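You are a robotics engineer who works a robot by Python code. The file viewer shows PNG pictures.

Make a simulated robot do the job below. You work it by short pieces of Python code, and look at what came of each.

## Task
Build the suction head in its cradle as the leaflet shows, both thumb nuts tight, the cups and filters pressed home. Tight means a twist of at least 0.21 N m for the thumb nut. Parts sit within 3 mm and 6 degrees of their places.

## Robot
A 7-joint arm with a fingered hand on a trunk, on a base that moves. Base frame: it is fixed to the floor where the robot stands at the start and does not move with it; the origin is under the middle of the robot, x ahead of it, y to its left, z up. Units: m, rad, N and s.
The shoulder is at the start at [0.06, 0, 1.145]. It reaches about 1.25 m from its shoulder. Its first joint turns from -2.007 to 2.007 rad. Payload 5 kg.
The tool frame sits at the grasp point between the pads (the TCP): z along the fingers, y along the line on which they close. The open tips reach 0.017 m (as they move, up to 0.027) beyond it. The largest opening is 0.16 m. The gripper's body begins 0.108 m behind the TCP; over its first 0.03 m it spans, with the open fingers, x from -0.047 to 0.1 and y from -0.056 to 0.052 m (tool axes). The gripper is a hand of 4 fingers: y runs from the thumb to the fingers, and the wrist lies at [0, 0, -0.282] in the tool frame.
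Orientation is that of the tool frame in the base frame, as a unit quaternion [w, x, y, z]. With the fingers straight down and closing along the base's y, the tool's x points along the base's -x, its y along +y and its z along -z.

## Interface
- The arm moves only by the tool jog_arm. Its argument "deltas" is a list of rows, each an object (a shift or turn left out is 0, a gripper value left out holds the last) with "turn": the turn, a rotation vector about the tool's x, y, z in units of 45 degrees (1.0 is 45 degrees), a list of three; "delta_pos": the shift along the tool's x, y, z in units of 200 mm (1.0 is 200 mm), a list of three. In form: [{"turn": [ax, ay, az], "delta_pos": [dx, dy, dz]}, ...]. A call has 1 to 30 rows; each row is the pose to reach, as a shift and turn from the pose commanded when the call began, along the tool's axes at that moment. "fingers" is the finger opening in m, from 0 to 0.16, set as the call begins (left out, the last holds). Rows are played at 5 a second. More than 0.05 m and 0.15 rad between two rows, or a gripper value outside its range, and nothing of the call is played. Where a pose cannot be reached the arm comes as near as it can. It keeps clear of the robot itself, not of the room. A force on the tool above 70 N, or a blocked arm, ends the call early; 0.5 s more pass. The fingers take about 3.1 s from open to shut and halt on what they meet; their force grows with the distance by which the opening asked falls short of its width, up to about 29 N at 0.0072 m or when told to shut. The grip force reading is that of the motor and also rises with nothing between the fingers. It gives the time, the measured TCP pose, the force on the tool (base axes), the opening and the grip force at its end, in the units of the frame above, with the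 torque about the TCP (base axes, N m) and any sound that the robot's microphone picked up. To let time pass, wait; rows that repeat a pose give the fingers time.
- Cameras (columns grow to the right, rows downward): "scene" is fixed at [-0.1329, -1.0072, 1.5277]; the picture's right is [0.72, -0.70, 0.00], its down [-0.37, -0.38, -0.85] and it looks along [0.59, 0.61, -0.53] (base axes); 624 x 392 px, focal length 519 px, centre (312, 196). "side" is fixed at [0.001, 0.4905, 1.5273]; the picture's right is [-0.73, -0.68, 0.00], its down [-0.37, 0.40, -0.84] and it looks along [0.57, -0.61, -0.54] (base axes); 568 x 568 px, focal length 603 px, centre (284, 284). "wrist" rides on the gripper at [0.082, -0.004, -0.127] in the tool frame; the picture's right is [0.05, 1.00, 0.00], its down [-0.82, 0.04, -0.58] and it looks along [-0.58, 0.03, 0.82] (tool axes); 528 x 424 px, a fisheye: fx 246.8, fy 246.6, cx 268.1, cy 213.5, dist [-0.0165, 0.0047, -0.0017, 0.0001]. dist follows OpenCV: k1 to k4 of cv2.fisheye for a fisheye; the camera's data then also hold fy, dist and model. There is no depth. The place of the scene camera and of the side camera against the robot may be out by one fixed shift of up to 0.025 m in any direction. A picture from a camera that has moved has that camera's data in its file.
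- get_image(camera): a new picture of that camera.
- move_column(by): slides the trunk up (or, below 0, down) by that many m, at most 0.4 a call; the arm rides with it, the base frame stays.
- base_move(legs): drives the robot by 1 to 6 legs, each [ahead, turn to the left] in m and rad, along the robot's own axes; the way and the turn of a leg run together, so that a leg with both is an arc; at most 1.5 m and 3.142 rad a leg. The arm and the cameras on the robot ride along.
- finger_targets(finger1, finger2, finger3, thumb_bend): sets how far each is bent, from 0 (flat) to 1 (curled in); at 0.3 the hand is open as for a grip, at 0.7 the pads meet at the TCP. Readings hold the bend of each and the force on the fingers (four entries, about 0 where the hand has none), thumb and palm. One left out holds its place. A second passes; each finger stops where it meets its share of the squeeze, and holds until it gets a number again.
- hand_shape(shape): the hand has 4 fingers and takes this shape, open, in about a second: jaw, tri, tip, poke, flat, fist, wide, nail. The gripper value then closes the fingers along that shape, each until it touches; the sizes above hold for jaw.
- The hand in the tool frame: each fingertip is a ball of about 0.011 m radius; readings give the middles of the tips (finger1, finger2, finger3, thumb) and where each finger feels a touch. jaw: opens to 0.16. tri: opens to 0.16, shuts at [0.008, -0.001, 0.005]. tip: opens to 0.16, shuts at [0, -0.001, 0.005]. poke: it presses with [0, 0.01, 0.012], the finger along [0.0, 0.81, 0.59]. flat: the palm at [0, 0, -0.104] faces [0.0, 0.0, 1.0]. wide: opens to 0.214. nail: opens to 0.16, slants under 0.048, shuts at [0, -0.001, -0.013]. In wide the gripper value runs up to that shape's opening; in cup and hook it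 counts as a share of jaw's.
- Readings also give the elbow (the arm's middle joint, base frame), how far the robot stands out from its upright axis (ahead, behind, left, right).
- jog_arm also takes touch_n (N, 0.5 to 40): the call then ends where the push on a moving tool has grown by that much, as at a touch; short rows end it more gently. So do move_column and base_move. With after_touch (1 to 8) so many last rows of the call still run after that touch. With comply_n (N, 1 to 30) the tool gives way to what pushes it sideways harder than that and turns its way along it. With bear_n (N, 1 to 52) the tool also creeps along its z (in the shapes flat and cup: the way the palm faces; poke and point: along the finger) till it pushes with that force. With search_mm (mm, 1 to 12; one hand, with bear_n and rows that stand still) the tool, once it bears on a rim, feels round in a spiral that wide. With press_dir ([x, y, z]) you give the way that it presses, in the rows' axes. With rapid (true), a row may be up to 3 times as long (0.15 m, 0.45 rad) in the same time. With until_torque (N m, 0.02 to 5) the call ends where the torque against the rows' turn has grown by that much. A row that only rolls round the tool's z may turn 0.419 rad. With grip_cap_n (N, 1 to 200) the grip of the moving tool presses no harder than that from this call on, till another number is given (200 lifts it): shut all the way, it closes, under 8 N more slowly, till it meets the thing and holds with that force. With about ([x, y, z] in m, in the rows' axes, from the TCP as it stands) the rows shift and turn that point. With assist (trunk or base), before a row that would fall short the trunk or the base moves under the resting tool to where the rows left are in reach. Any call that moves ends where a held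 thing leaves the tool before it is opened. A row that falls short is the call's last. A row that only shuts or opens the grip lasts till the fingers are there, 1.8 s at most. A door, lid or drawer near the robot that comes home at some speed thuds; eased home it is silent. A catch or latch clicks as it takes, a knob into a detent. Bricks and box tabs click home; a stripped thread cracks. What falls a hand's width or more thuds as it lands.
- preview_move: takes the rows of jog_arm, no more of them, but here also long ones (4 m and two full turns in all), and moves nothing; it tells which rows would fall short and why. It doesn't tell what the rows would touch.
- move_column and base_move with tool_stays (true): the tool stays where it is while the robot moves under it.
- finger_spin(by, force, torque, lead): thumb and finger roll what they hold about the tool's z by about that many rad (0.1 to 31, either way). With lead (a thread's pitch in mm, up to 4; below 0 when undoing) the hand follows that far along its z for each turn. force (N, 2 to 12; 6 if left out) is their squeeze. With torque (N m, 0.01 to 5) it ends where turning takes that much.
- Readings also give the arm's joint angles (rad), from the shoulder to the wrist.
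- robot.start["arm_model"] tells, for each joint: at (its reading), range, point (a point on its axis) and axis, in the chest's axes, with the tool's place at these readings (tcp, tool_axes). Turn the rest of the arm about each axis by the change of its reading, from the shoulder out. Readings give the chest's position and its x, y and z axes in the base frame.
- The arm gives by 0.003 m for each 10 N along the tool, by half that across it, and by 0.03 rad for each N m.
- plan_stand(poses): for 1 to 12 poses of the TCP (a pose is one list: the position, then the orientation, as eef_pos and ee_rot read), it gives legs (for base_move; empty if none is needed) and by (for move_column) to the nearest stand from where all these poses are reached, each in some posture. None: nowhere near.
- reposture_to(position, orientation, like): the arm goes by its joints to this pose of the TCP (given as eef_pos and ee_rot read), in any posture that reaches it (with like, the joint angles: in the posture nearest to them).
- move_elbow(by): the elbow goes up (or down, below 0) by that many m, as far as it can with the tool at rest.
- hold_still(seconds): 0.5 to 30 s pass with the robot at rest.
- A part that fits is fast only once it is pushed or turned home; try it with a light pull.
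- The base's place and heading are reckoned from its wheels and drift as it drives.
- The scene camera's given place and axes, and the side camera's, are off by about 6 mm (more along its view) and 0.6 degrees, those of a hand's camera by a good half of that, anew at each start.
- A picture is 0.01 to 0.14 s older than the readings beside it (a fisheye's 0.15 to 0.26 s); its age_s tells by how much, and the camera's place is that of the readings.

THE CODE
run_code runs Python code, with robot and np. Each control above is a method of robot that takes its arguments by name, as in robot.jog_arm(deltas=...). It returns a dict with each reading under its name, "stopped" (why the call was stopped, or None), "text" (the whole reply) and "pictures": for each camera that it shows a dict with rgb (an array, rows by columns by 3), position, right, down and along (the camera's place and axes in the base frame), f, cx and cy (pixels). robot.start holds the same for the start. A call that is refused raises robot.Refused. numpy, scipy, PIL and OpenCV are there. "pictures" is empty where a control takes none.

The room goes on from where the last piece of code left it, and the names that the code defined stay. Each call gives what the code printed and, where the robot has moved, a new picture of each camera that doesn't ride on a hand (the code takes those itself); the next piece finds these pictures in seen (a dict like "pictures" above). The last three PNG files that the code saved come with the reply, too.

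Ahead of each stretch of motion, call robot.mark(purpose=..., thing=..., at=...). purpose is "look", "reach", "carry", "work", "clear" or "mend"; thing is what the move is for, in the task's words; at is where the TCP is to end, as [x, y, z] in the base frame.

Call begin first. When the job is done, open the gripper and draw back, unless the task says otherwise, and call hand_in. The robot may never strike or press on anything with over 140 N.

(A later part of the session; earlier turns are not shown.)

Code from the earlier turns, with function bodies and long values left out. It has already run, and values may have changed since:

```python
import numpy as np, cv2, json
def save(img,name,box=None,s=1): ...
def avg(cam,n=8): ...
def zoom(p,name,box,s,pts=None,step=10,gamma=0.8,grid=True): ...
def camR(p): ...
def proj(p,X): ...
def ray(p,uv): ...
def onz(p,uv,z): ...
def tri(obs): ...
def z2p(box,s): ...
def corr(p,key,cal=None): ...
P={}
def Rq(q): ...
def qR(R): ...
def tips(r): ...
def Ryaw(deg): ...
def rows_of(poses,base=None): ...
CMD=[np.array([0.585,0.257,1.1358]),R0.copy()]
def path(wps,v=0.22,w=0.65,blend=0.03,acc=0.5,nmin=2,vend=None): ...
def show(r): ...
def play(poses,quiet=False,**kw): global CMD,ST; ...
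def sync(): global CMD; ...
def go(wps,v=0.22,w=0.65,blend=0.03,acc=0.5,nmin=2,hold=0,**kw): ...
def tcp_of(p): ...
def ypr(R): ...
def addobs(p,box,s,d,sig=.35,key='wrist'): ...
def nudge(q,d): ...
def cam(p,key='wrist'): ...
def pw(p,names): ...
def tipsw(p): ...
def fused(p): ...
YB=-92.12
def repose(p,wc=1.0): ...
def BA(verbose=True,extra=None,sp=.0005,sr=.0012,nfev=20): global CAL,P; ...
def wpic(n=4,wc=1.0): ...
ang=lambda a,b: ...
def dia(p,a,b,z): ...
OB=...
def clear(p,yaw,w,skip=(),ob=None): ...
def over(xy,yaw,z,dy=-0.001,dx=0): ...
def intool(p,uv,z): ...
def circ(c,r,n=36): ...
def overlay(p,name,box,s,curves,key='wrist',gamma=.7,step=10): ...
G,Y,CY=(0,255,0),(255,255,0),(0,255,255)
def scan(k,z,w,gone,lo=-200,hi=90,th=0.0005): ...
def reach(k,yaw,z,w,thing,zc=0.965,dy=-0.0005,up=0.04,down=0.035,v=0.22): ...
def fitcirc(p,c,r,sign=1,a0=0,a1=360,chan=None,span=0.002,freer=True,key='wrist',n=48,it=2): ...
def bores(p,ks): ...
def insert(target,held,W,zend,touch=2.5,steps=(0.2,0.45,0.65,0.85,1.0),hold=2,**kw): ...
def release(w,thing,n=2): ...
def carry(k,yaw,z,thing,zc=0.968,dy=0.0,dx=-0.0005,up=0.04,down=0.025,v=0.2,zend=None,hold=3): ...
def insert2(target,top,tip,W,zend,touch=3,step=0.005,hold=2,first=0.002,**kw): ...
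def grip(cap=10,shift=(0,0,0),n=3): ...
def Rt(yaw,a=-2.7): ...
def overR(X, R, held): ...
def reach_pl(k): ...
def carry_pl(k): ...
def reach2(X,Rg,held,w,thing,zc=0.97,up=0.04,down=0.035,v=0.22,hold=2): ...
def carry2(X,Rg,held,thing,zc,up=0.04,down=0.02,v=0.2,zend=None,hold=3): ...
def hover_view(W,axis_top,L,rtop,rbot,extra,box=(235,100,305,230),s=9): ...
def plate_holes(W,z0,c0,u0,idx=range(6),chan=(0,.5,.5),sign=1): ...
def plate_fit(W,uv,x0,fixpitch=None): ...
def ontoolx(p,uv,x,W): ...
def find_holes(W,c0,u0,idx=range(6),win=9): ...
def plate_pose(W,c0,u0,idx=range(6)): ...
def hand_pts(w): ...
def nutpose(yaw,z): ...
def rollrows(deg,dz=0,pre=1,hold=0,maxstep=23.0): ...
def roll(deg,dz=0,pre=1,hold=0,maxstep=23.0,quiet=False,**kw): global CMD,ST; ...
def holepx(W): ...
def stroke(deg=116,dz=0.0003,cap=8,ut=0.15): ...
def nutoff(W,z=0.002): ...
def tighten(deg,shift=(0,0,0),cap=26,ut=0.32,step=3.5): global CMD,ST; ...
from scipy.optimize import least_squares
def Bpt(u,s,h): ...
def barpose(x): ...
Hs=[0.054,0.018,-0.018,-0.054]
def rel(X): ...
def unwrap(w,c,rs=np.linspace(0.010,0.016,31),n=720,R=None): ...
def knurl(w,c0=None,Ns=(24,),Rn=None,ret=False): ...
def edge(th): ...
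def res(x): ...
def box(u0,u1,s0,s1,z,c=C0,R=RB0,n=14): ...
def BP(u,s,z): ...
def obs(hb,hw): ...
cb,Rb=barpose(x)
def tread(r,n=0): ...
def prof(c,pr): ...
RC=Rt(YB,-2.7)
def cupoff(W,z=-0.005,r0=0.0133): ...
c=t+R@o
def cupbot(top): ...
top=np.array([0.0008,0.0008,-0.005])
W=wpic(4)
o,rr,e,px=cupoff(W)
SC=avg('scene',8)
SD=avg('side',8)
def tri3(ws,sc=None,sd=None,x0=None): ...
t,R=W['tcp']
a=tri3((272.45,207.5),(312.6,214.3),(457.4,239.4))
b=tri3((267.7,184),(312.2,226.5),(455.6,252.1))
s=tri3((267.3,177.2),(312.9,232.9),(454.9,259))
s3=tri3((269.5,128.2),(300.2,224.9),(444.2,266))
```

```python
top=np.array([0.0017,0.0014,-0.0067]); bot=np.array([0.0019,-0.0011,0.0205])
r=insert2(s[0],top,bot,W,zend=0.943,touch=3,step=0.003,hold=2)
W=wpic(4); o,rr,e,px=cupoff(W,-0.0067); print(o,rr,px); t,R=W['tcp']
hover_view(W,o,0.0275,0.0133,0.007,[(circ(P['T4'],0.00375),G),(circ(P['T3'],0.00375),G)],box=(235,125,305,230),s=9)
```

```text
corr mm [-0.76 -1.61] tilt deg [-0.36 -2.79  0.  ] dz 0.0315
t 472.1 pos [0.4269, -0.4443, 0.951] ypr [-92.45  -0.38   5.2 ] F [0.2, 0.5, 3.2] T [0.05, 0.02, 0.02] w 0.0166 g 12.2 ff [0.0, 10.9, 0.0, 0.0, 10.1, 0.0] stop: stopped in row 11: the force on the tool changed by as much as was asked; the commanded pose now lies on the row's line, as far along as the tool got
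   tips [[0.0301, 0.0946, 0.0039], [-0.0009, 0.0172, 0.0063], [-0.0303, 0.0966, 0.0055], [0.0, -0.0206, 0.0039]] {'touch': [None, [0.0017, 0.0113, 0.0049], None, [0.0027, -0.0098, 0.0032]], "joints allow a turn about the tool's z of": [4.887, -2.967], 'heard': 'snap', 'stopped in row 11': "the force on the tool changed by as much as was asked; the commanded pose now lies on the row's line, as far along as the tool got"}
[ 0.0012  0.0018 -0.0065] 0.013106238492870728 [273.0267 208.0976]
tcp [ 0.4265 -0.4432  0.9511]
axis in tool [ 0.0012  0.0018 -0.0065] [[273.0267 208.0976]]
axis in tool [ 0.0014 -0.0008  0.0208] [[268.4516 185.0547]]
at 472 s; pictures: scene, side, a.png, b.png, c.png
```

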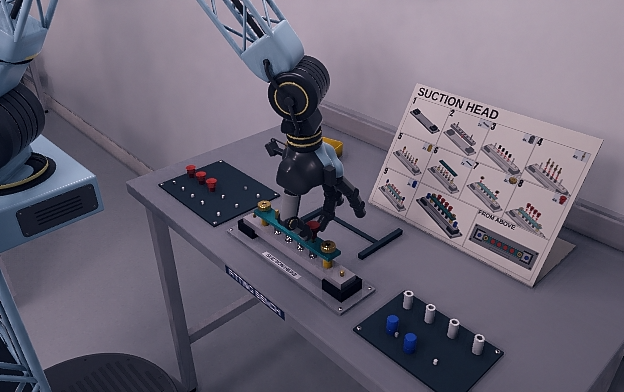

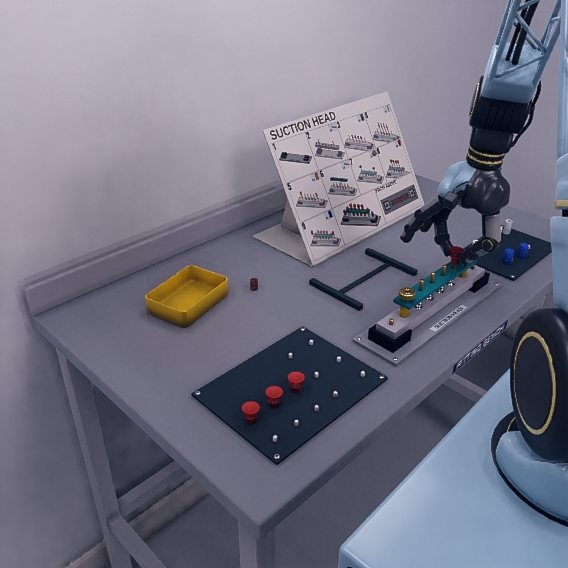

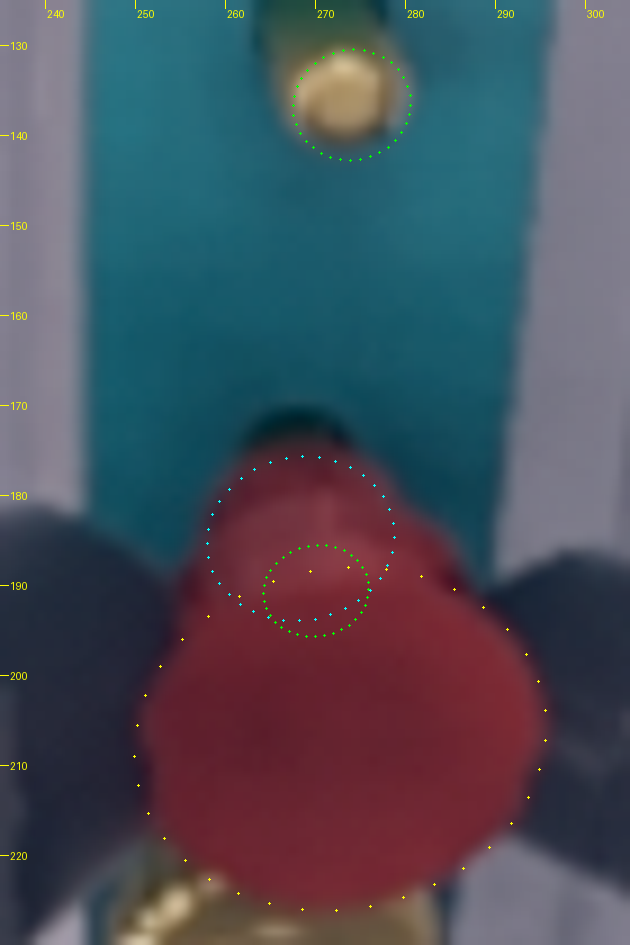

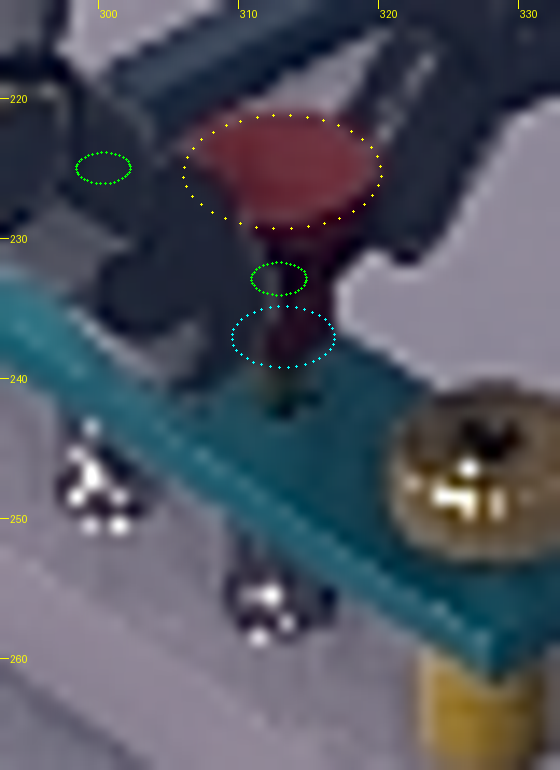

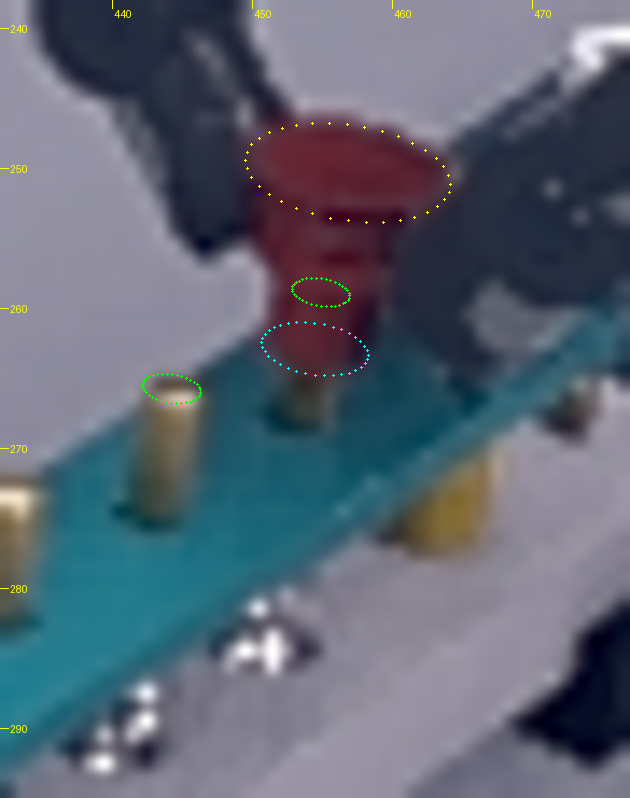

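```python
p0=CMD[0].copy(); Rh=CMD[1].copy()
robot.mark(purpose='work',thing='cup',at=(p0-[0,0,0.004]).tolist())
ps=[(p0-[0,0,d],Rh) for d in (0.0015,0.003,0.004,0.004,0.004)]
r=play(ps,touch_n=6); z1=r['eef_pos'][2]
W=wpic(2); print(cupoff(W,-0.0067))
SD=avg('side',4); zoom(SD,'a.png',(432,235,478,292),14,gamma=0.6,step=5)
```

```text
t 473.4 pos [0.427, -0.4443, 0.9509] ypr [-92.45  -0.38   5.2 ] F [-0.3, 0.1, 1.7] T [0.01, 0.02, -0.02] w 0.0169 g 12.2 ff [0.1, 10.9, 0.0, 0.0, 10.3, 0.0] stop: stopped in row 4: the force on the tool changed by as much as was asked; the commanded pose now lies on the row's line, as far along as the tool got
   tips [[0.0301, 0.0946, 0.0039], [-0.0009, 0.0172, 0.0063], [-0.0303, 0.0966, 0.0055], [0.0, -0.0206, 0.0039]] {'touch': [None, [0.0022, 0.0102, 0.0045], None, [0.0031, -0.0099, 0.004]], "joints allow a turn about the tool's z of": [4.887, -2.967], 'stopped in row 4': "the force on the tool changed by as much as was asked; the commanded pose now lies on the row's line, as far along as the tool got"}
(array([ 0.0012,  0.0018, -0.0065]), np.float64(0.013102585700332185), np.float64(0.0002471857512813347), array([273.0914, 208.0765]))
at 473 s; pictures: scene, side, a.png
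```

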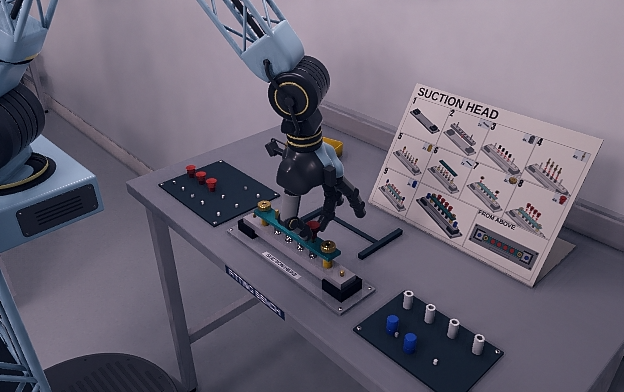

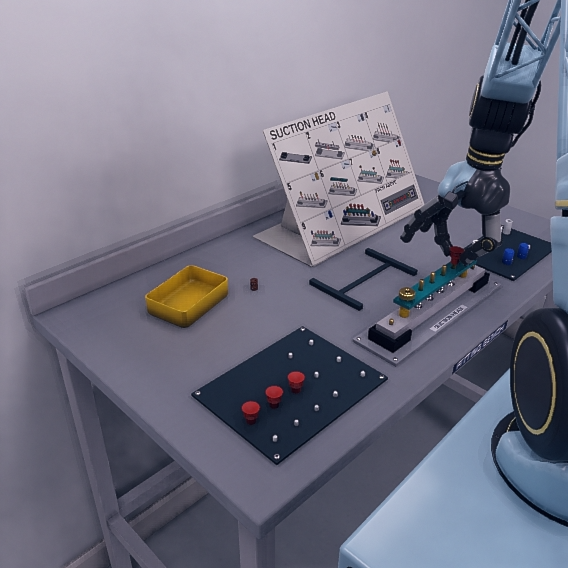

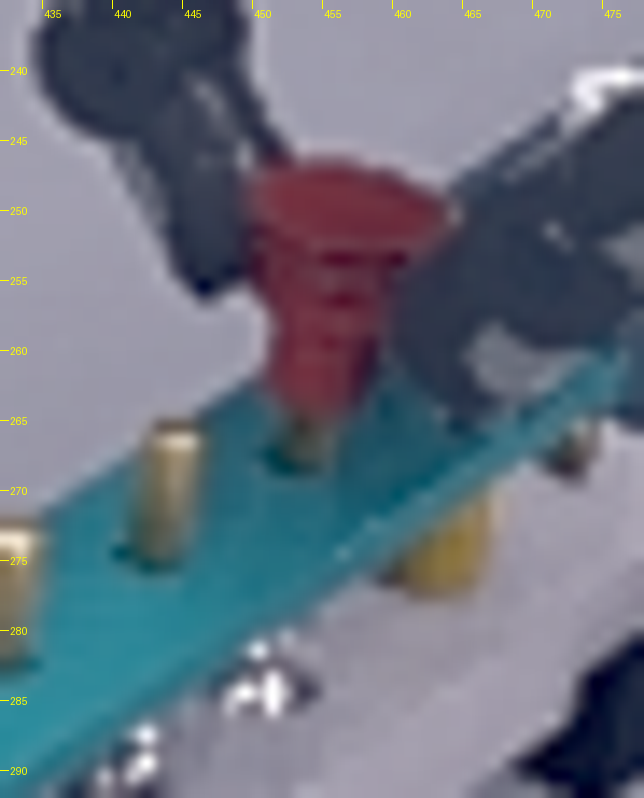

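```python
p0=CMD[0].copy(); Rh=CMD[1].copy()
robot.mark(purpose='work',thing='cup',at=(p0+[0,0,0.001]).tolist())
ps=[(p0+[0,0,d],Rh) for d in (0.0007,0.0014,0.0014,0.0014)]
r=play(ps)
W=wpic(2); print(cupoff(W,-0.0067))
SD=avg('side',4); zoom(SD,'a.png',(432,235,478,292),14,gamma=0.6,step=5)
```

```text
t 474.5 pos [0.4271, -0.4444, 0.9515] ypr [-92.45  -0.38   5.2 ] F [0.0, -0.3, -0.5] T [0.02, 0.0, -0.02] w 0.0165 g 12.2 ff [0.1, 10.2, 0.0, 0.0, 10.0, 0.0] stop: None
   tips [[0.0301, 0.0946, 0.0039], [-0.0009, 0.0172, 0.0063], [-0.0303, 0.0966, 0.0055], [0.0, -0.0206, 0.0039]] {'mean force': [0.21, 0.12, 0.07], 'touch': [None, [0.0019, 0.0114, 0.0053], None, [0.0028, -0.0098, 0.0038]], "joints allow a turn about the tool's z of": [4.887, -2.967]}
(array([ 0.0015,  0.0017, -0.0066]), np.float64(0.013006631001044093), np.float64(0.0003236254814207882), array([272.9458, 207.6077]))
at 475 s; pictures: scene, side, a.png
```

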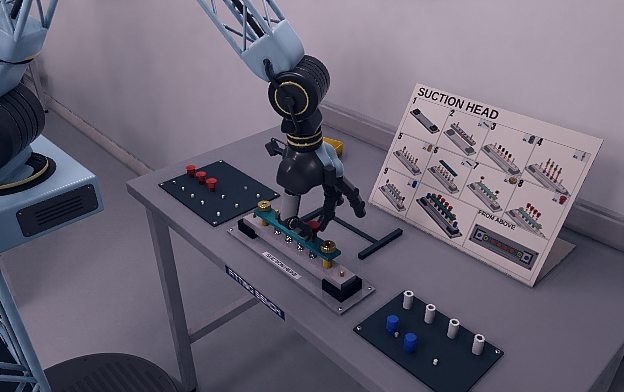

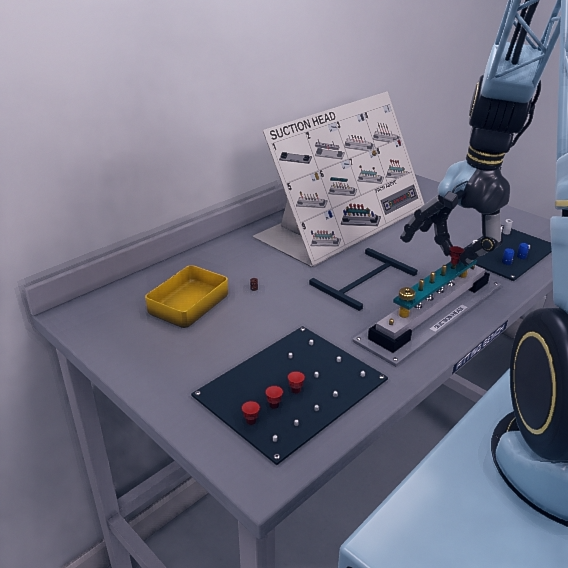

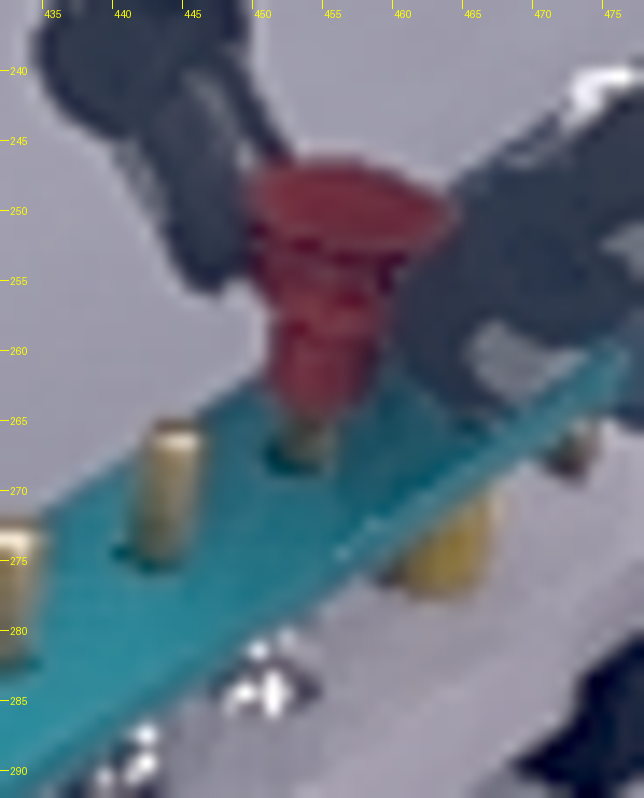

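```python
p1=CMD[0].copy()
ps=[(p1+[0,0,d],Rh) for d in (0.001,0.002,0.003,0.003,0.003)]
r=play(ps,touch_n=2.2)
W=wpic(2); print(cupoff(W,-0.0067))
SD=avg('side',4); zoom(SD,'a.png',(432,235,478,292),14,gamma=0.6,step=5)
```

```text
t 475.7 pos [0.4266, -0.4458, 0.9531] ypr [-92.45  -0.38   5.2 ] F [-0.7, -0.1, -0.8] T [0.0, 0.0, -0.01] w 0.0165 g 12.2 ff [0.1, 9.6, 0.1, 0.0, 9.3, 0.0] stop: stopped in row 3: the force on the tool changed by as much as was asked; the commanded pose now lies on the row's line, as far along as the tool got
   tips [[0.0301, 0.0946, 0.0039], [-0.0009, 0.0172, 0.0063], [-0.0303, 0.0966, 0.0055], [0.0, -0.0206, 0.0039]] {'touch': [None, [0.0023, 0.01, 0.0048], None, [0.0028, -0.0097, 0.0047]], "joints allow a turn about the tool's z of": [4.887, -2.967], 'stopped in row 3': "the force on the tool changed by as much as was asked; the commanded pose now lies on the row's line, as far along as the tool got"}
(array([ 0.0015,  0.0017, -0.0066]), np.float64(0.013028153578179874), np.float64(0.00019678613374493574), array([272.8947, 207.6693]))
at 476 s; pictures: scene, side, a.png
```

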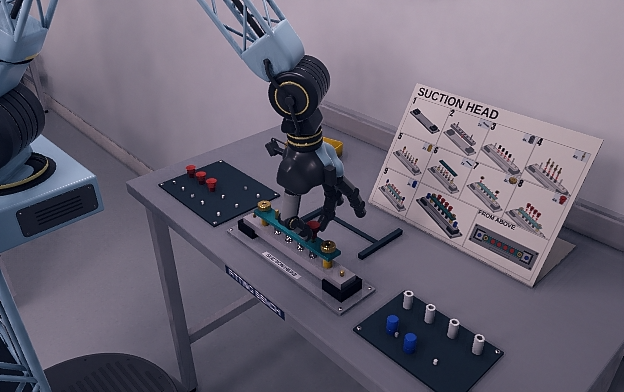

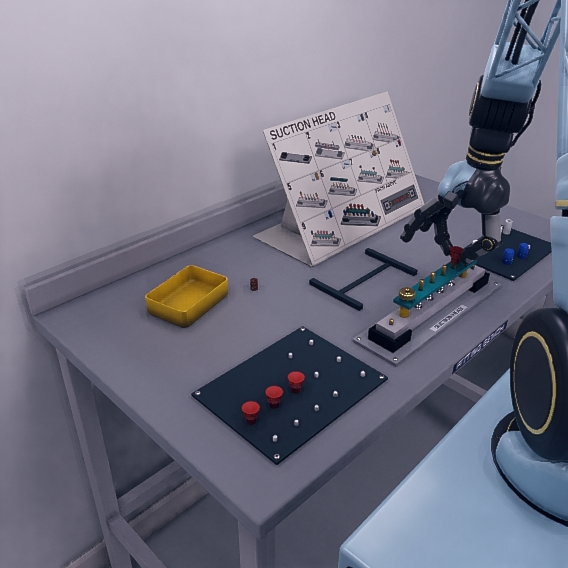

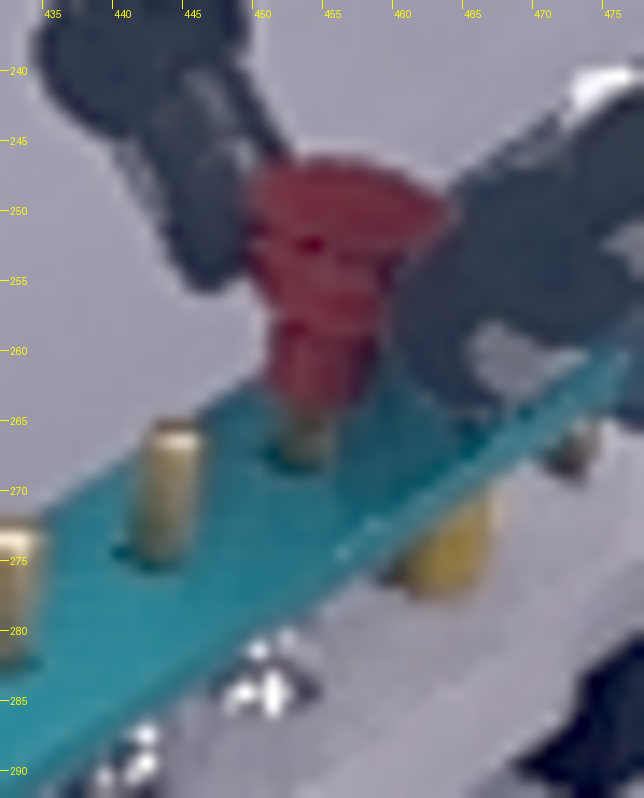

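```python
RC=Rt(YB,-5.0); CT=np.array([0,0.0012,-0.006])
def pickcup(k):
    global W
    release(0.038,'cup',1)
    r=reach2(P[k],RC,CT,0.038,'cup',zc=0.982,up=0.028,down=0.04)
    W=wpic(3); t,R=W['tcp']; z=(R.T@(P[k]-t))[2]; o,rr,e,px=cupoff(W,z); print('open',o,rr,e,px,'pred',R.T@(P[k]-t))
    return o
o=pickcup('cup3'); zoom(W,'a.png',(168,110,368,290),4)
SC=avg('scene',6); SD=avg('side',6)
zoom(SC,'b.png',(280,205,350,275),12,gamma=0.7); zoom(SD,'c.png',(420,235,490,305),12,gamma=0.7)
```

```text
t 480.7 pos [0.4706, -0.0419, 0.8703] ypr [-92.11   0.02   5.27] F [-0.5, -0.4, 0.0] T [-0.01, 0.03, -0.03] w 0.038 g 0.1 ff [0.1, 0.0, 0.0, 0.0, 0.0, 0.0] stop: None
   tips [[0.0296, 0.1254, -0.0145], [0.0, 0.0298, 0.0062], [-0.0301, 0.1233, -0.0153], [0.0001, -0.031, 0.0039]] {'mean force': [-0.17, -0.2, 0.09], "joints allow a turn about the tool's z of": [4.363, -4.189]}
open [-0.0015 -0.0002 -0.0064] 0.013141296200440545 5.431466399073632e-05 [269.2603 211.6936] pred [-0.0024  0.0004 -0.0064]
at 481 s; pictures: scene, side, a.png, b.png, c.png
```

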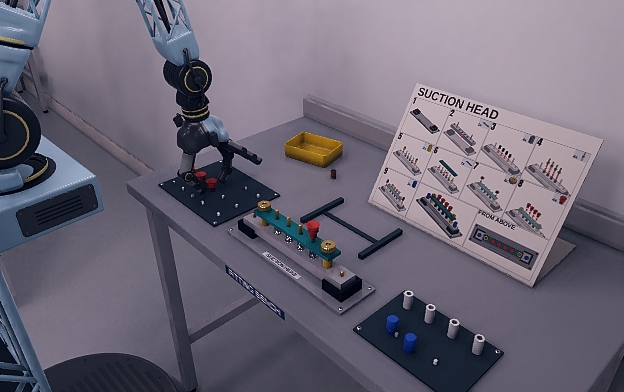

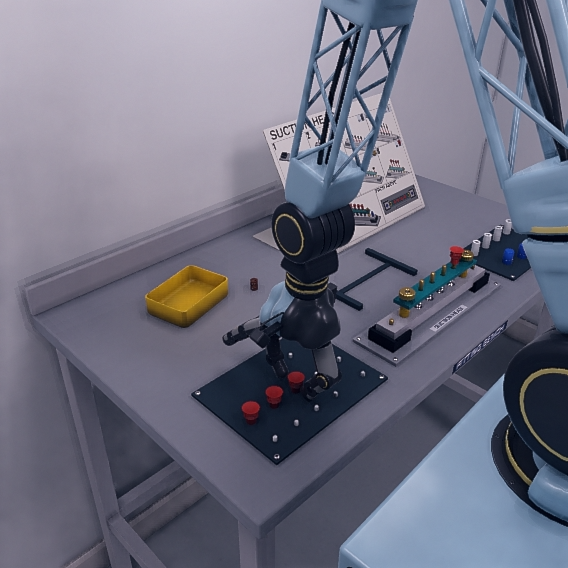

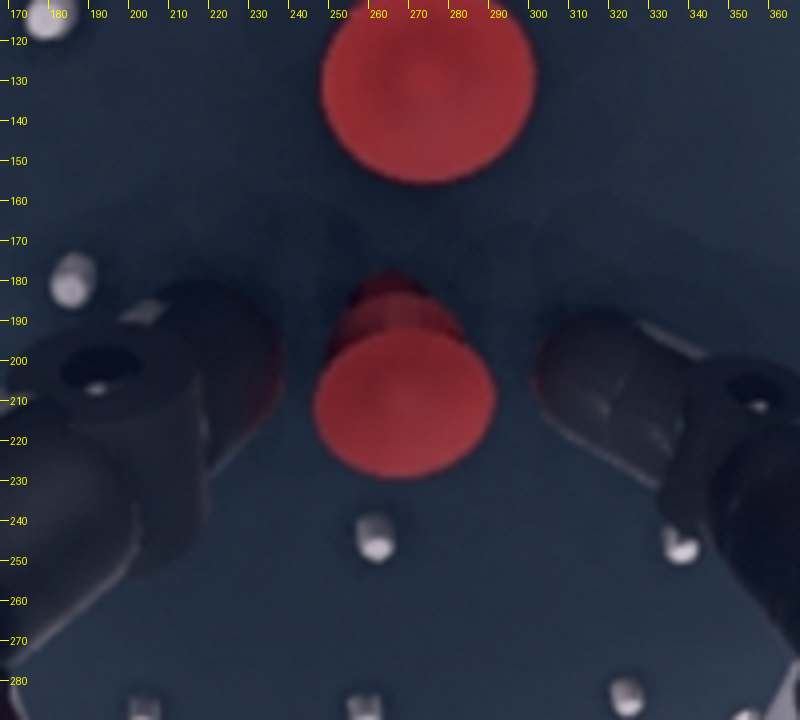

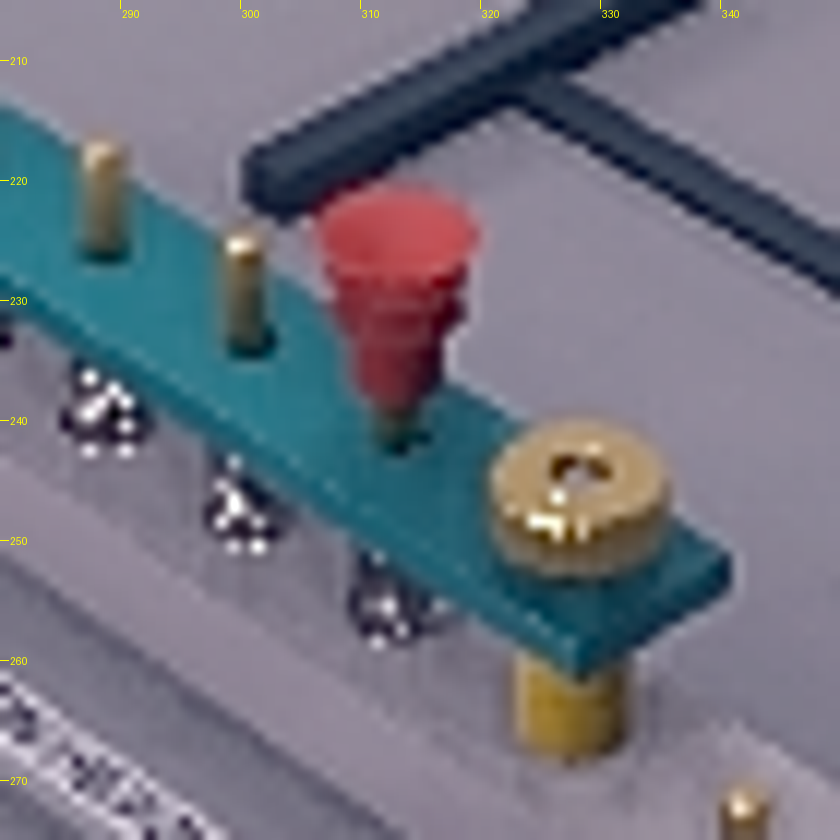

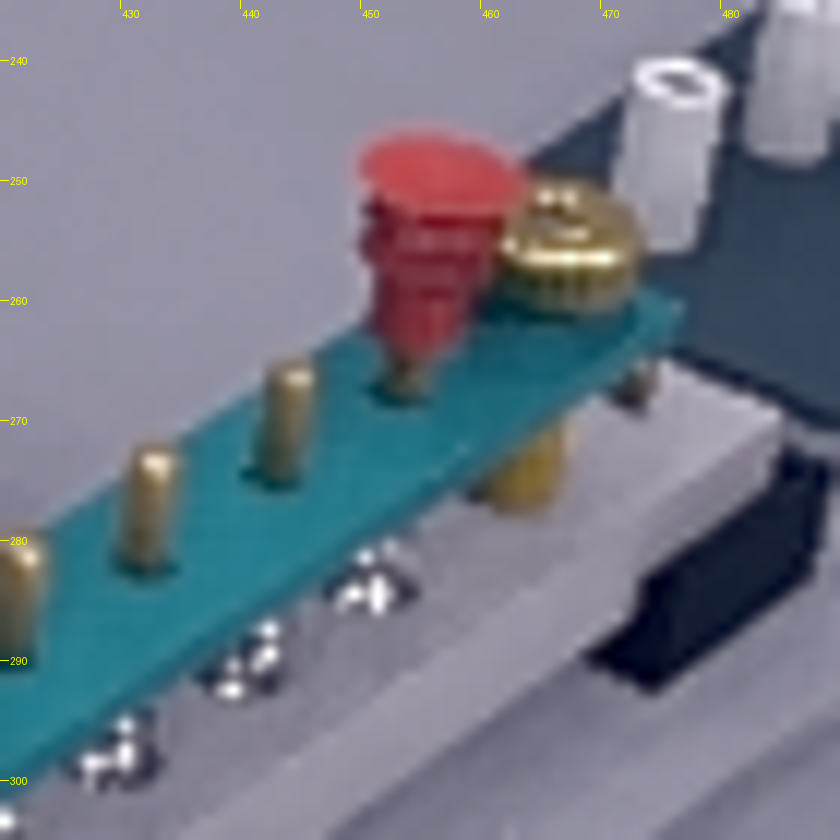

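```python
def carrycup(k,o,tk):
    global W,SC,SD
    sh=np.r_[o[:2]-CT[:2],0]*[1,0.85,0]
    r=grip(12,shift=CMD[1]@sh,n=6)
    W=wpic(2); o,rr,e,px=cupoff(W,o[2]); print('held',o,rr,px)
    if min(r['finger forces'][1],r['finger forces'][4])<3 or np.linalg.norm(o[:2]-CT[:2])>0.003: print('BAD GRIP'); return None
    OB.pop(k,None)
    bot=o+RC.T@np.array([0,0,-0.0272])
    r=carry2(P[tk]+[0,0,0.014],RC,bot,'cup',zc=0.99,zend=0.951)
    W=wpic(4); o,rr,e,px=cupoff(W,o[2]); print('hover',o,rr,px); t,R=W['tcp']
    hover_view(W,o,0.0272,0.0132,0.007,[(circ(P[tk],0.00375),G),(circ(P[tk]-[0,0,0.0205],0.00375),G),(circ(t+R@o-[0,0,0.015],0.0106),CY)],box=(235,125,305,230),s=9)
    return o
P['T3']=np.array([0.4287,-0.4046,0.9395])
o=carrycup('cup3',o,'T3')
```

```text
t 482.4 pos [0.4687, -0.0438, 0.8704] ypr [-92.11   0.02   5.27] F [0.0, 0.5, -0.2] T [0.02, 0.02, 0.0] w 0.0167 g 12.0 ff [0.0, 10.9, 0.0, 0.0, 11.0, 0.1] stop: None
   tips [[0.0292, 0.1135, -0.0049], [-0.0003, 0.0183, 0.0063], [-0.03, 0.1121, -0.0049], [-0.0007, -0.0192, 0.0041]] {'mean force': [-0.02, 0.1, 0.05], 'touch': [None, [0.0009, 0.0108, 0.0049], None, [0.0015, -0.0103, 0.0045]], "joints allow a turn about the tool's z of": [4.363, -4.189]}
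held [-0.0004  0.0011 -0.0063] 0.013265539357564086 [271.7636 210.1777]
t 486.2 pos [0.4295, -0.4024, 0.9721] ypr [-92.11   0.1    5.35] F [-0.4, 0.7, -0.8] T [0.02, 0.02, 0.02] w 0.0167 g 11.7 ff [0.0, 10.7, 0.0, 0.1, 10.9, 0.0] stop: None
   tips [[0.0296, 0.095, 0.0044], [-0.0003, 0.0183, 0.0063], [-0.0306, 0.0994, 0.0033], [-0.0007, -0.0192, 0.0041]] {'mean force': [-0.22, 0.21, -0.48], 'touch': [None, [0.002, 0.0103, 0.0049], None, [0.0006, -0.0103, 0.0055]], "joints allow a turn about the tool's z of": [4.887, -3.142]}
hover [-0.0002  0.0016 -0.0062] 0.013121287470820177 [272.6533 209.725 ]
tcp [ 0.4292 -0.4029  0.9733]
axis in tool [-0.0002  0.0016 -0.0062] [[272.6533 209.725 ]]
axis in tool [-0.0002 -0.0009  0.0209] [[268.1491 187.0658]]
at 486 s; pictures: scene, side, a.png, b.png, c.png
```

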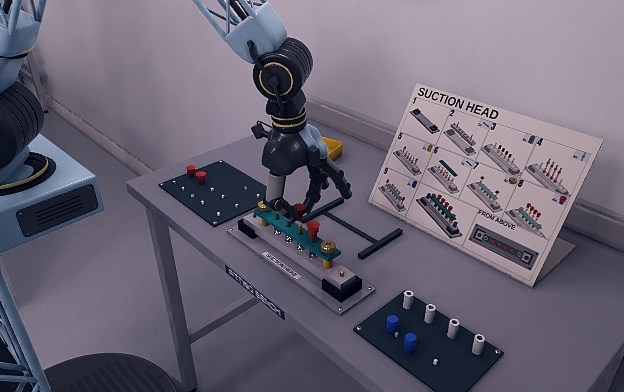

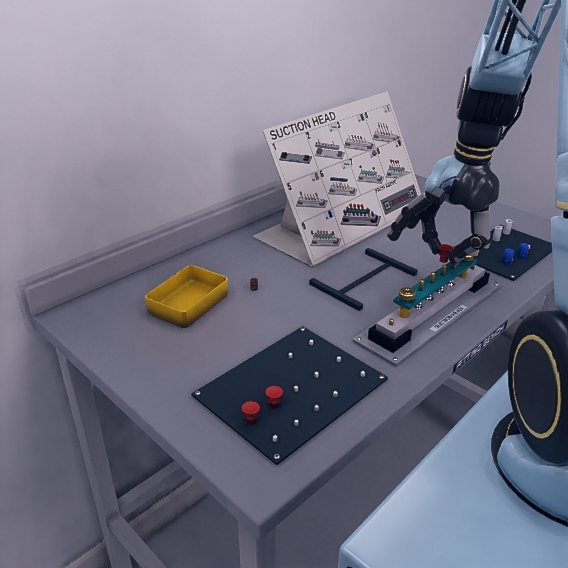

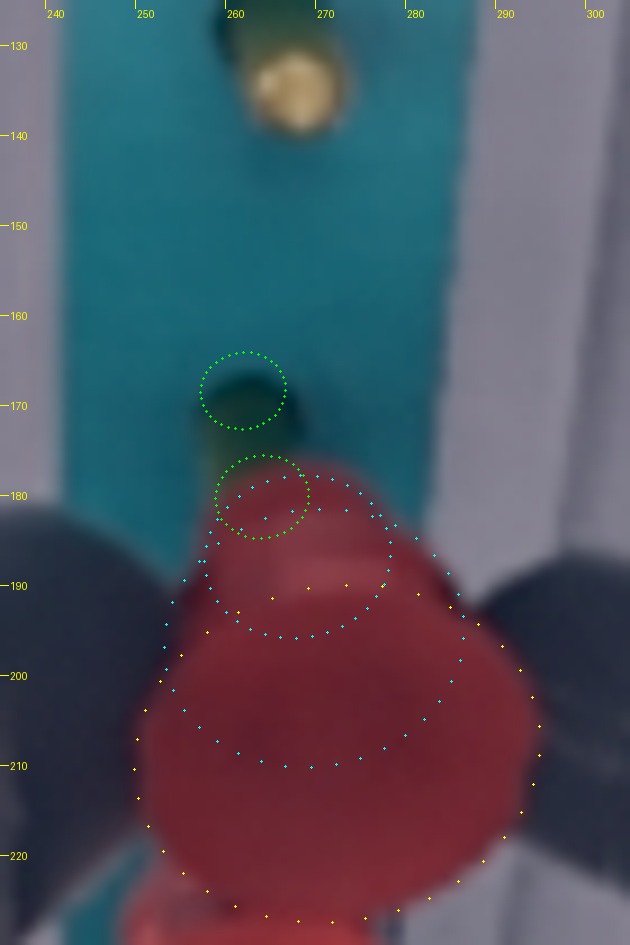

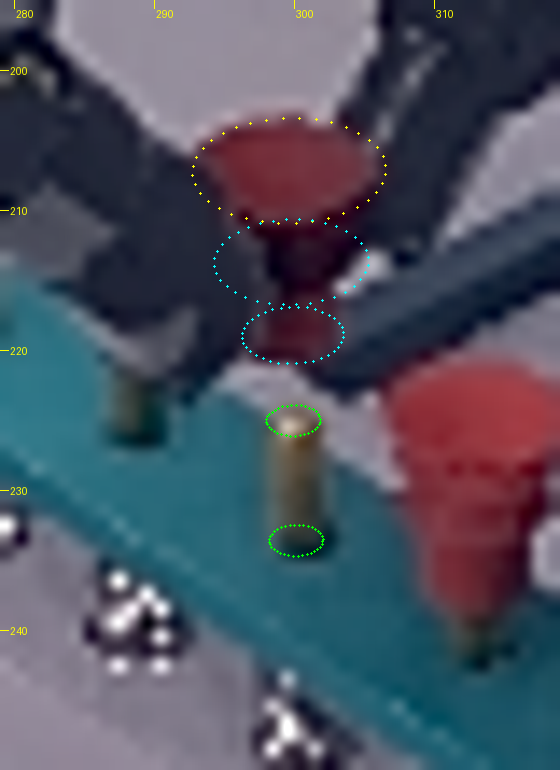

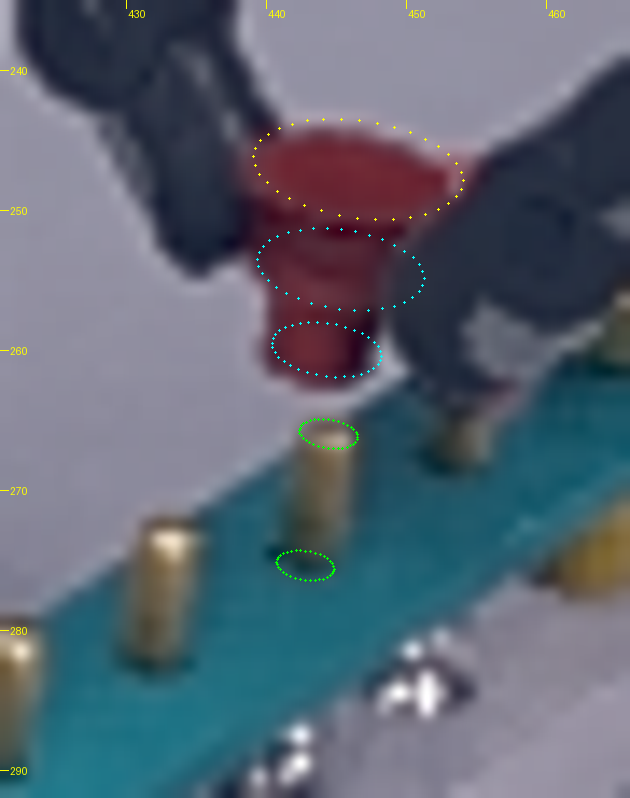

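```python
SC=avg('scene',8); SD=avg('side',8)
import copy
def jointfit(tk,tn,w_hole,w_next,w_top,w_bot,sc,sd):
    """sc, sd: px of (cup top, cup bottom, stem top). Returns target, top and bottom in the tool frame, all in W's own frame"""
    t,R=W['tcp']; cw=cam(W); cs=cam(SC,'scene'); cd=cam(SD,'side'); dn=P[tn]-P[tk]
    def rs(x):
        d,a,b,s=x[:3],x[3:6],x[6:9],x[9:12]
        out=[(proj(cw,s-d-[0,0,0.0205])[0]-w_hole)*1.0,(proj(cw,s+dn-d)[0]-w_next)*1.0,(proj(cw,a-d)[0]-w_top)*1.5,(proj(cw,b-d)[0]-w_bot)*1.5]
        for c,q in((cs,sc),(cd,sd)): out+=[proj(c,X)[0]-u for X,u in zip((a,b,s),q)]
        out+=[d/0.003,(s-P[tk])/0.002,[(np.linalg.norm(a-b)-0.0275)/0.001]]
        return np.concatenate(out)
    f=least_squares(rs,np.r_[0,0,0,t+[0,0,.006],t-[0,0,.021],P[tk]],x_scale=0.001); x=f.x; d,a,b,s=x[:3],x[3:6],x[6:9],x[9:12]
    print('d',d,'axis',a-b,'bot-stem',b-s,'stem',s,np.round(f.fun,1))
    return s-d,R.T@(a-d-t),R.T@(b-d-t)
tg,top,bot=jointfit('T3','T2',(263,171.5),(268,135),(272.65,209.7),(268.5,184.7),[(299.3,206.8),(299.4,218.8),(300,225.1)],[(445.6,247.5),(443.4,260.7),(444.3,266.2)])
print(tg,top,bot,W['tcp'][0],CMD[0])
zoom(SC,'b.png',(285,197,315,237),20,gamma=0.6,step=5); zoom(SD,'c.png',(430,238,460,280),20,gamma=0.6,step=5); zoom(W,'a.png',(245,120,300,230),9,gamma=0.6,step=5)
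```

```text
d [ 0.0003  0.001  -0.0012] axis [-0.0002 -0.0014  0.0276] bot-stem [0.0017 0.0047 0.012 ] stem [ 0.4291 -0.4049  0.9396] [-0.8 -0.8  0.5  0.5  0.1 -0.1  0.   0.1 -0.1  0.2 -0.3 -0.2  0.2 -0.1  0.4  0.  -0.2  0.2  0.1 -0.4  0.1  0.3 -0.4  0.2 -0.2  0.   0.1]
[ 0.4287 -0.4059  0.9408] [ 0.0003  0.0016 -0.0069] [ 0.0017 -0.0007  0.0206] [ 0.4292 -0.4029  0.9733] [ 0.4281 -0.4041  0.9743]
at 486 s; pictures: b.png, c.png, a.png
```

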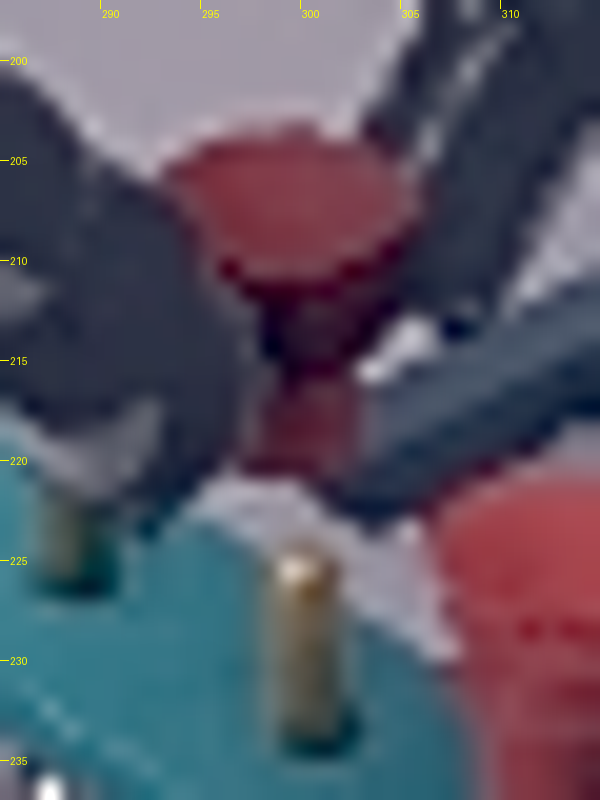

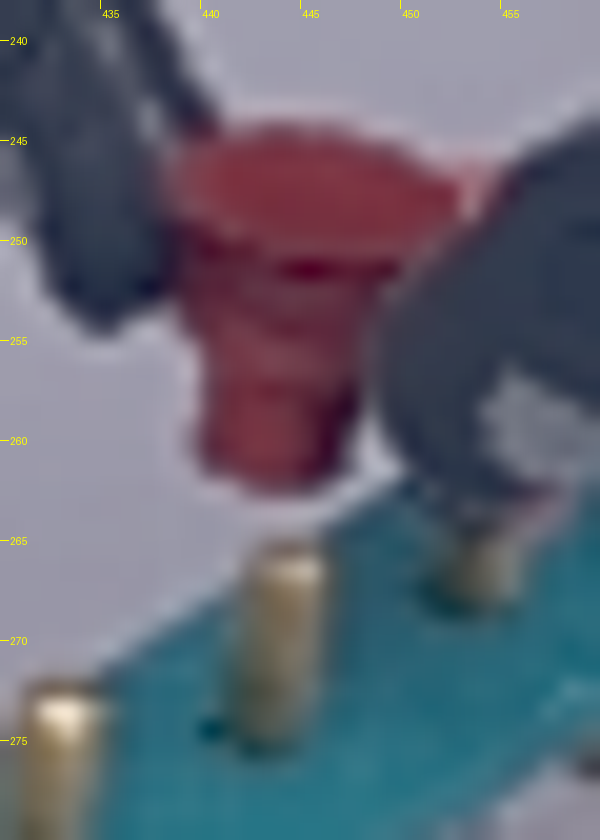

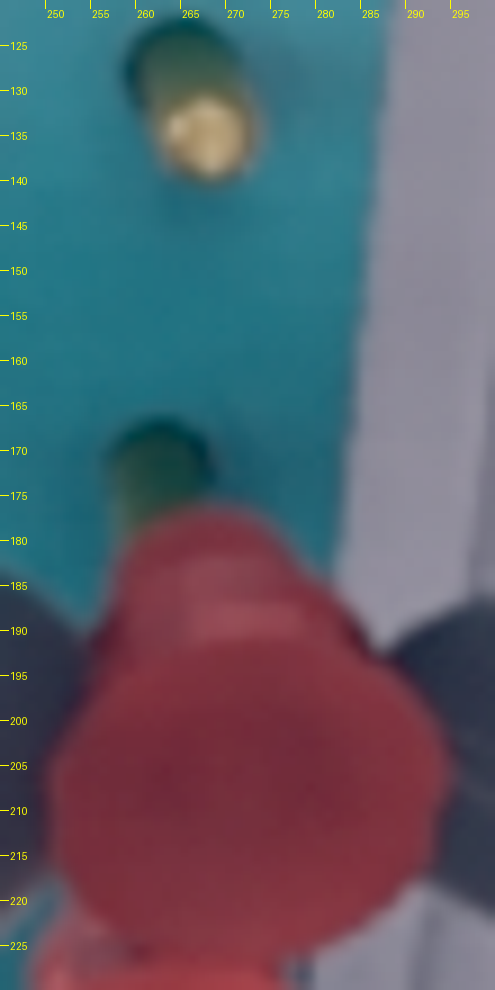

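```python
r=insert2(tg,top,bot,W,zend=0.945,touch=6,step=0.003,hold=2,first=0.001)
print('heard',r.get('heard'))
W=wpic(3); o,rr,e,px=cupoff(W,-0.0067); print(o,rr,px); t,R=W['tcp']
hover_view(W,o,0.0275,0.0133,0.007,[(circ(P['T3'],0.00375),G)],box=(235,125,305,230),s=7)
```

```text
corr mm [-1.57 -3.71] tilt deg [-2.89  0.47  0.  ] dz 0.0283
t 489.0 pos [0.4276, -0.4053, 0.9519] ypr [-91.92  -3.     5.08] F [0.8, 0.4, 2.6] T [0.04, -0.01, 0.01] w 0.0168 g 12.3 ff [0.0, 11.6, 0.0, 0.1, 10.8, 0.1] stop: stopped in row 11: the force on the tool changed by as much as was asked; the commanded pose now lies on the row's line, as far along as the tool got
   tips [[0.0296, 0.095, 0.0044], [-0.0003, 0.0183, 0.0063], [-0.0306, 0.0994, 0.0033], [-0.0007, -0.0192, 0.0041]] {'touch': [None, [0.0021, 0.0105, 0.0048], None, [0.0007, -0.0095, 0.0051]], "joints allow a turn about the tool's z of": [4.887, -3.142], 'heard': 'snap', 'stopped in row 11': "the force on the tool changed by as much as was asked; the commanded pose now lies on the row's line, as far along as the tool got"}
heard snap
[-0.0008  0.0018 -0.0065] 0.01320679429525936 [272.8305 210.9156]
tcp [ 0.4268 -0.4069  0.9516]
axis in tool [-0.0008  0.0018 -0.0065] [[272.8305 210.9156]]
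axis in tool [ 0.0006 -0.0006  0.0209] [[268.6007 186.0288]]
at 489 s; pictures: scene, side, a.png, b.png, c.png
```

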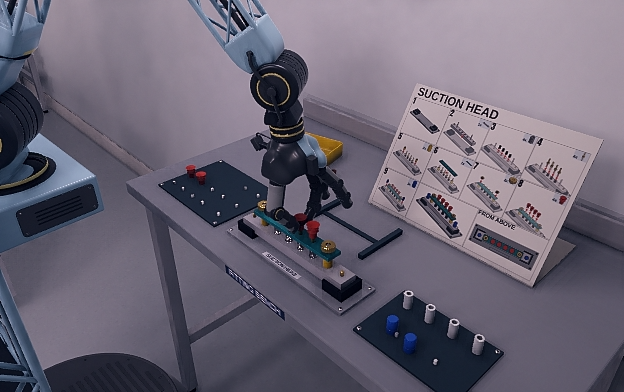

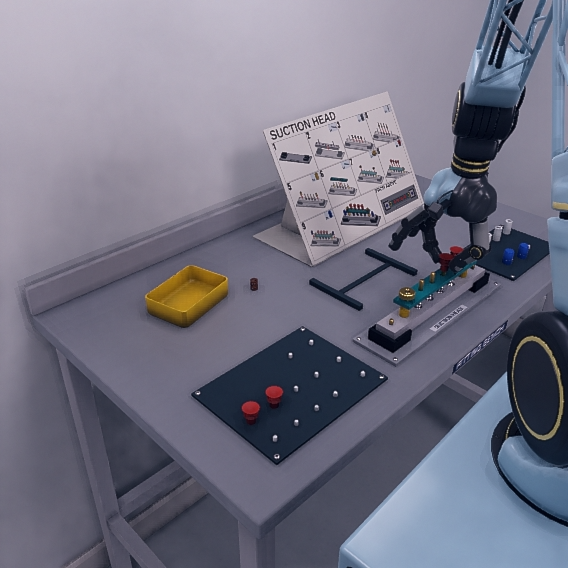

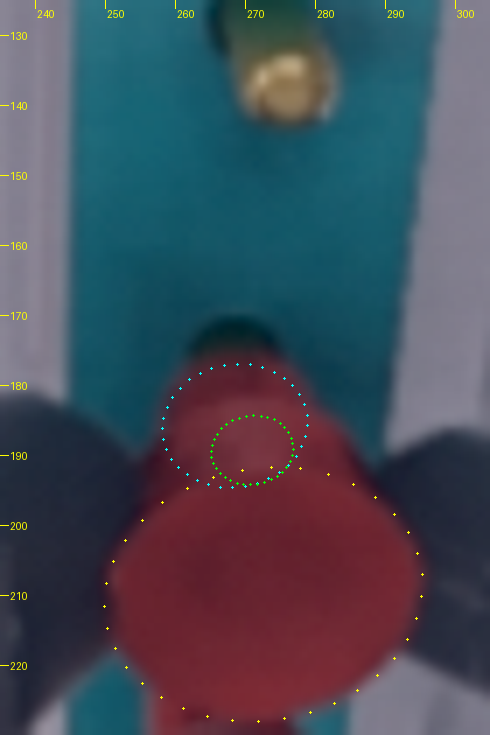

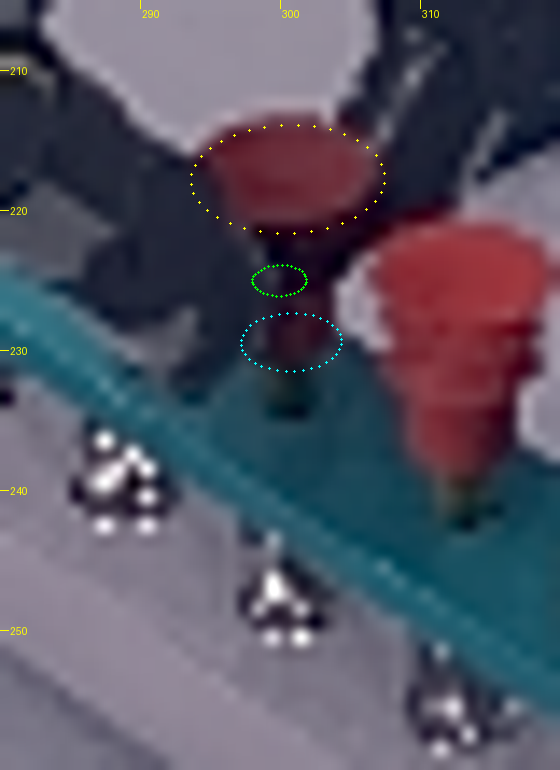

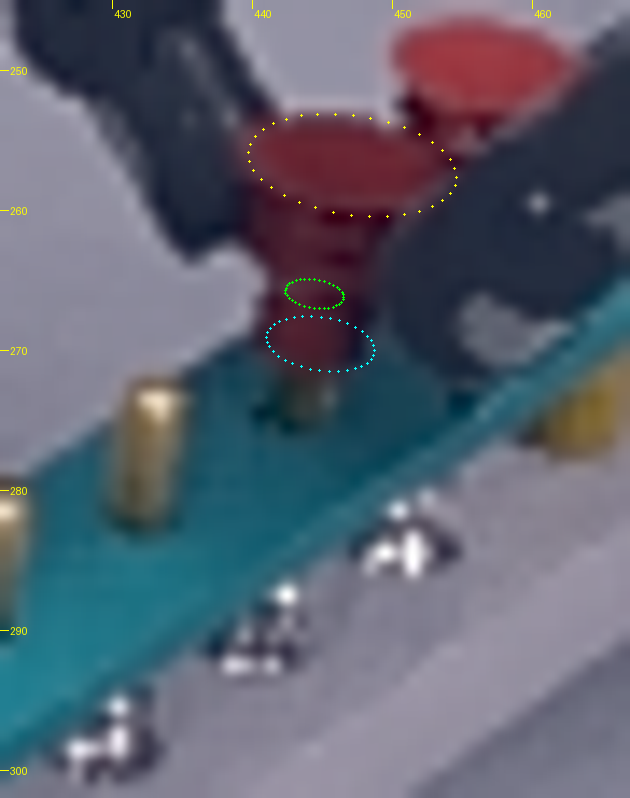

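```python
BIAS=np.array([0.0013,0.0018,0.0])
o=pickcup('cup2'); zoom(W,'a.png',(168,110,368,290),4)
SC=avg('scene',6); SD=avg('side',6)
zoom(SC,'b.png',(270,195,340,265),12,gamma=0.7); zoom(SD,'c.png',(410,235,480,305),12,gamma=0.7)
```

```text
t 494.0 pos [0.471, 0.0029, 0.8693] ypr [-92.43   0.19   5.11] F [0.0, 0.7, 1.4] T [-0.03, -0.01, 0.01] w 0.0381 g 0.0 ff [0.0, 0.0, 0.0, 0.1, 0.0, 0.1] stop: None
   tips [[0.0296, 0.1239, -0.015], [0.0002, 0.0294, 0.0065], [-0.0296, 0.1244, -0.0153], [-0.0003, -0.0322, 0.0046]] {'mean force': [0.24, -0.02, -0.05], "joints allow a turn about the tool's z of": [4.189, -4.363]}
open [ 0.0004  0.0006 -0.0064] 0.013170369489936955 5.0517162777323485e-05 [270.9601 209.0791] pred [-0.0004  0.0014 -0.0065]
at 494 s; pictures: scene, side, a.png, b.png, c.png
```

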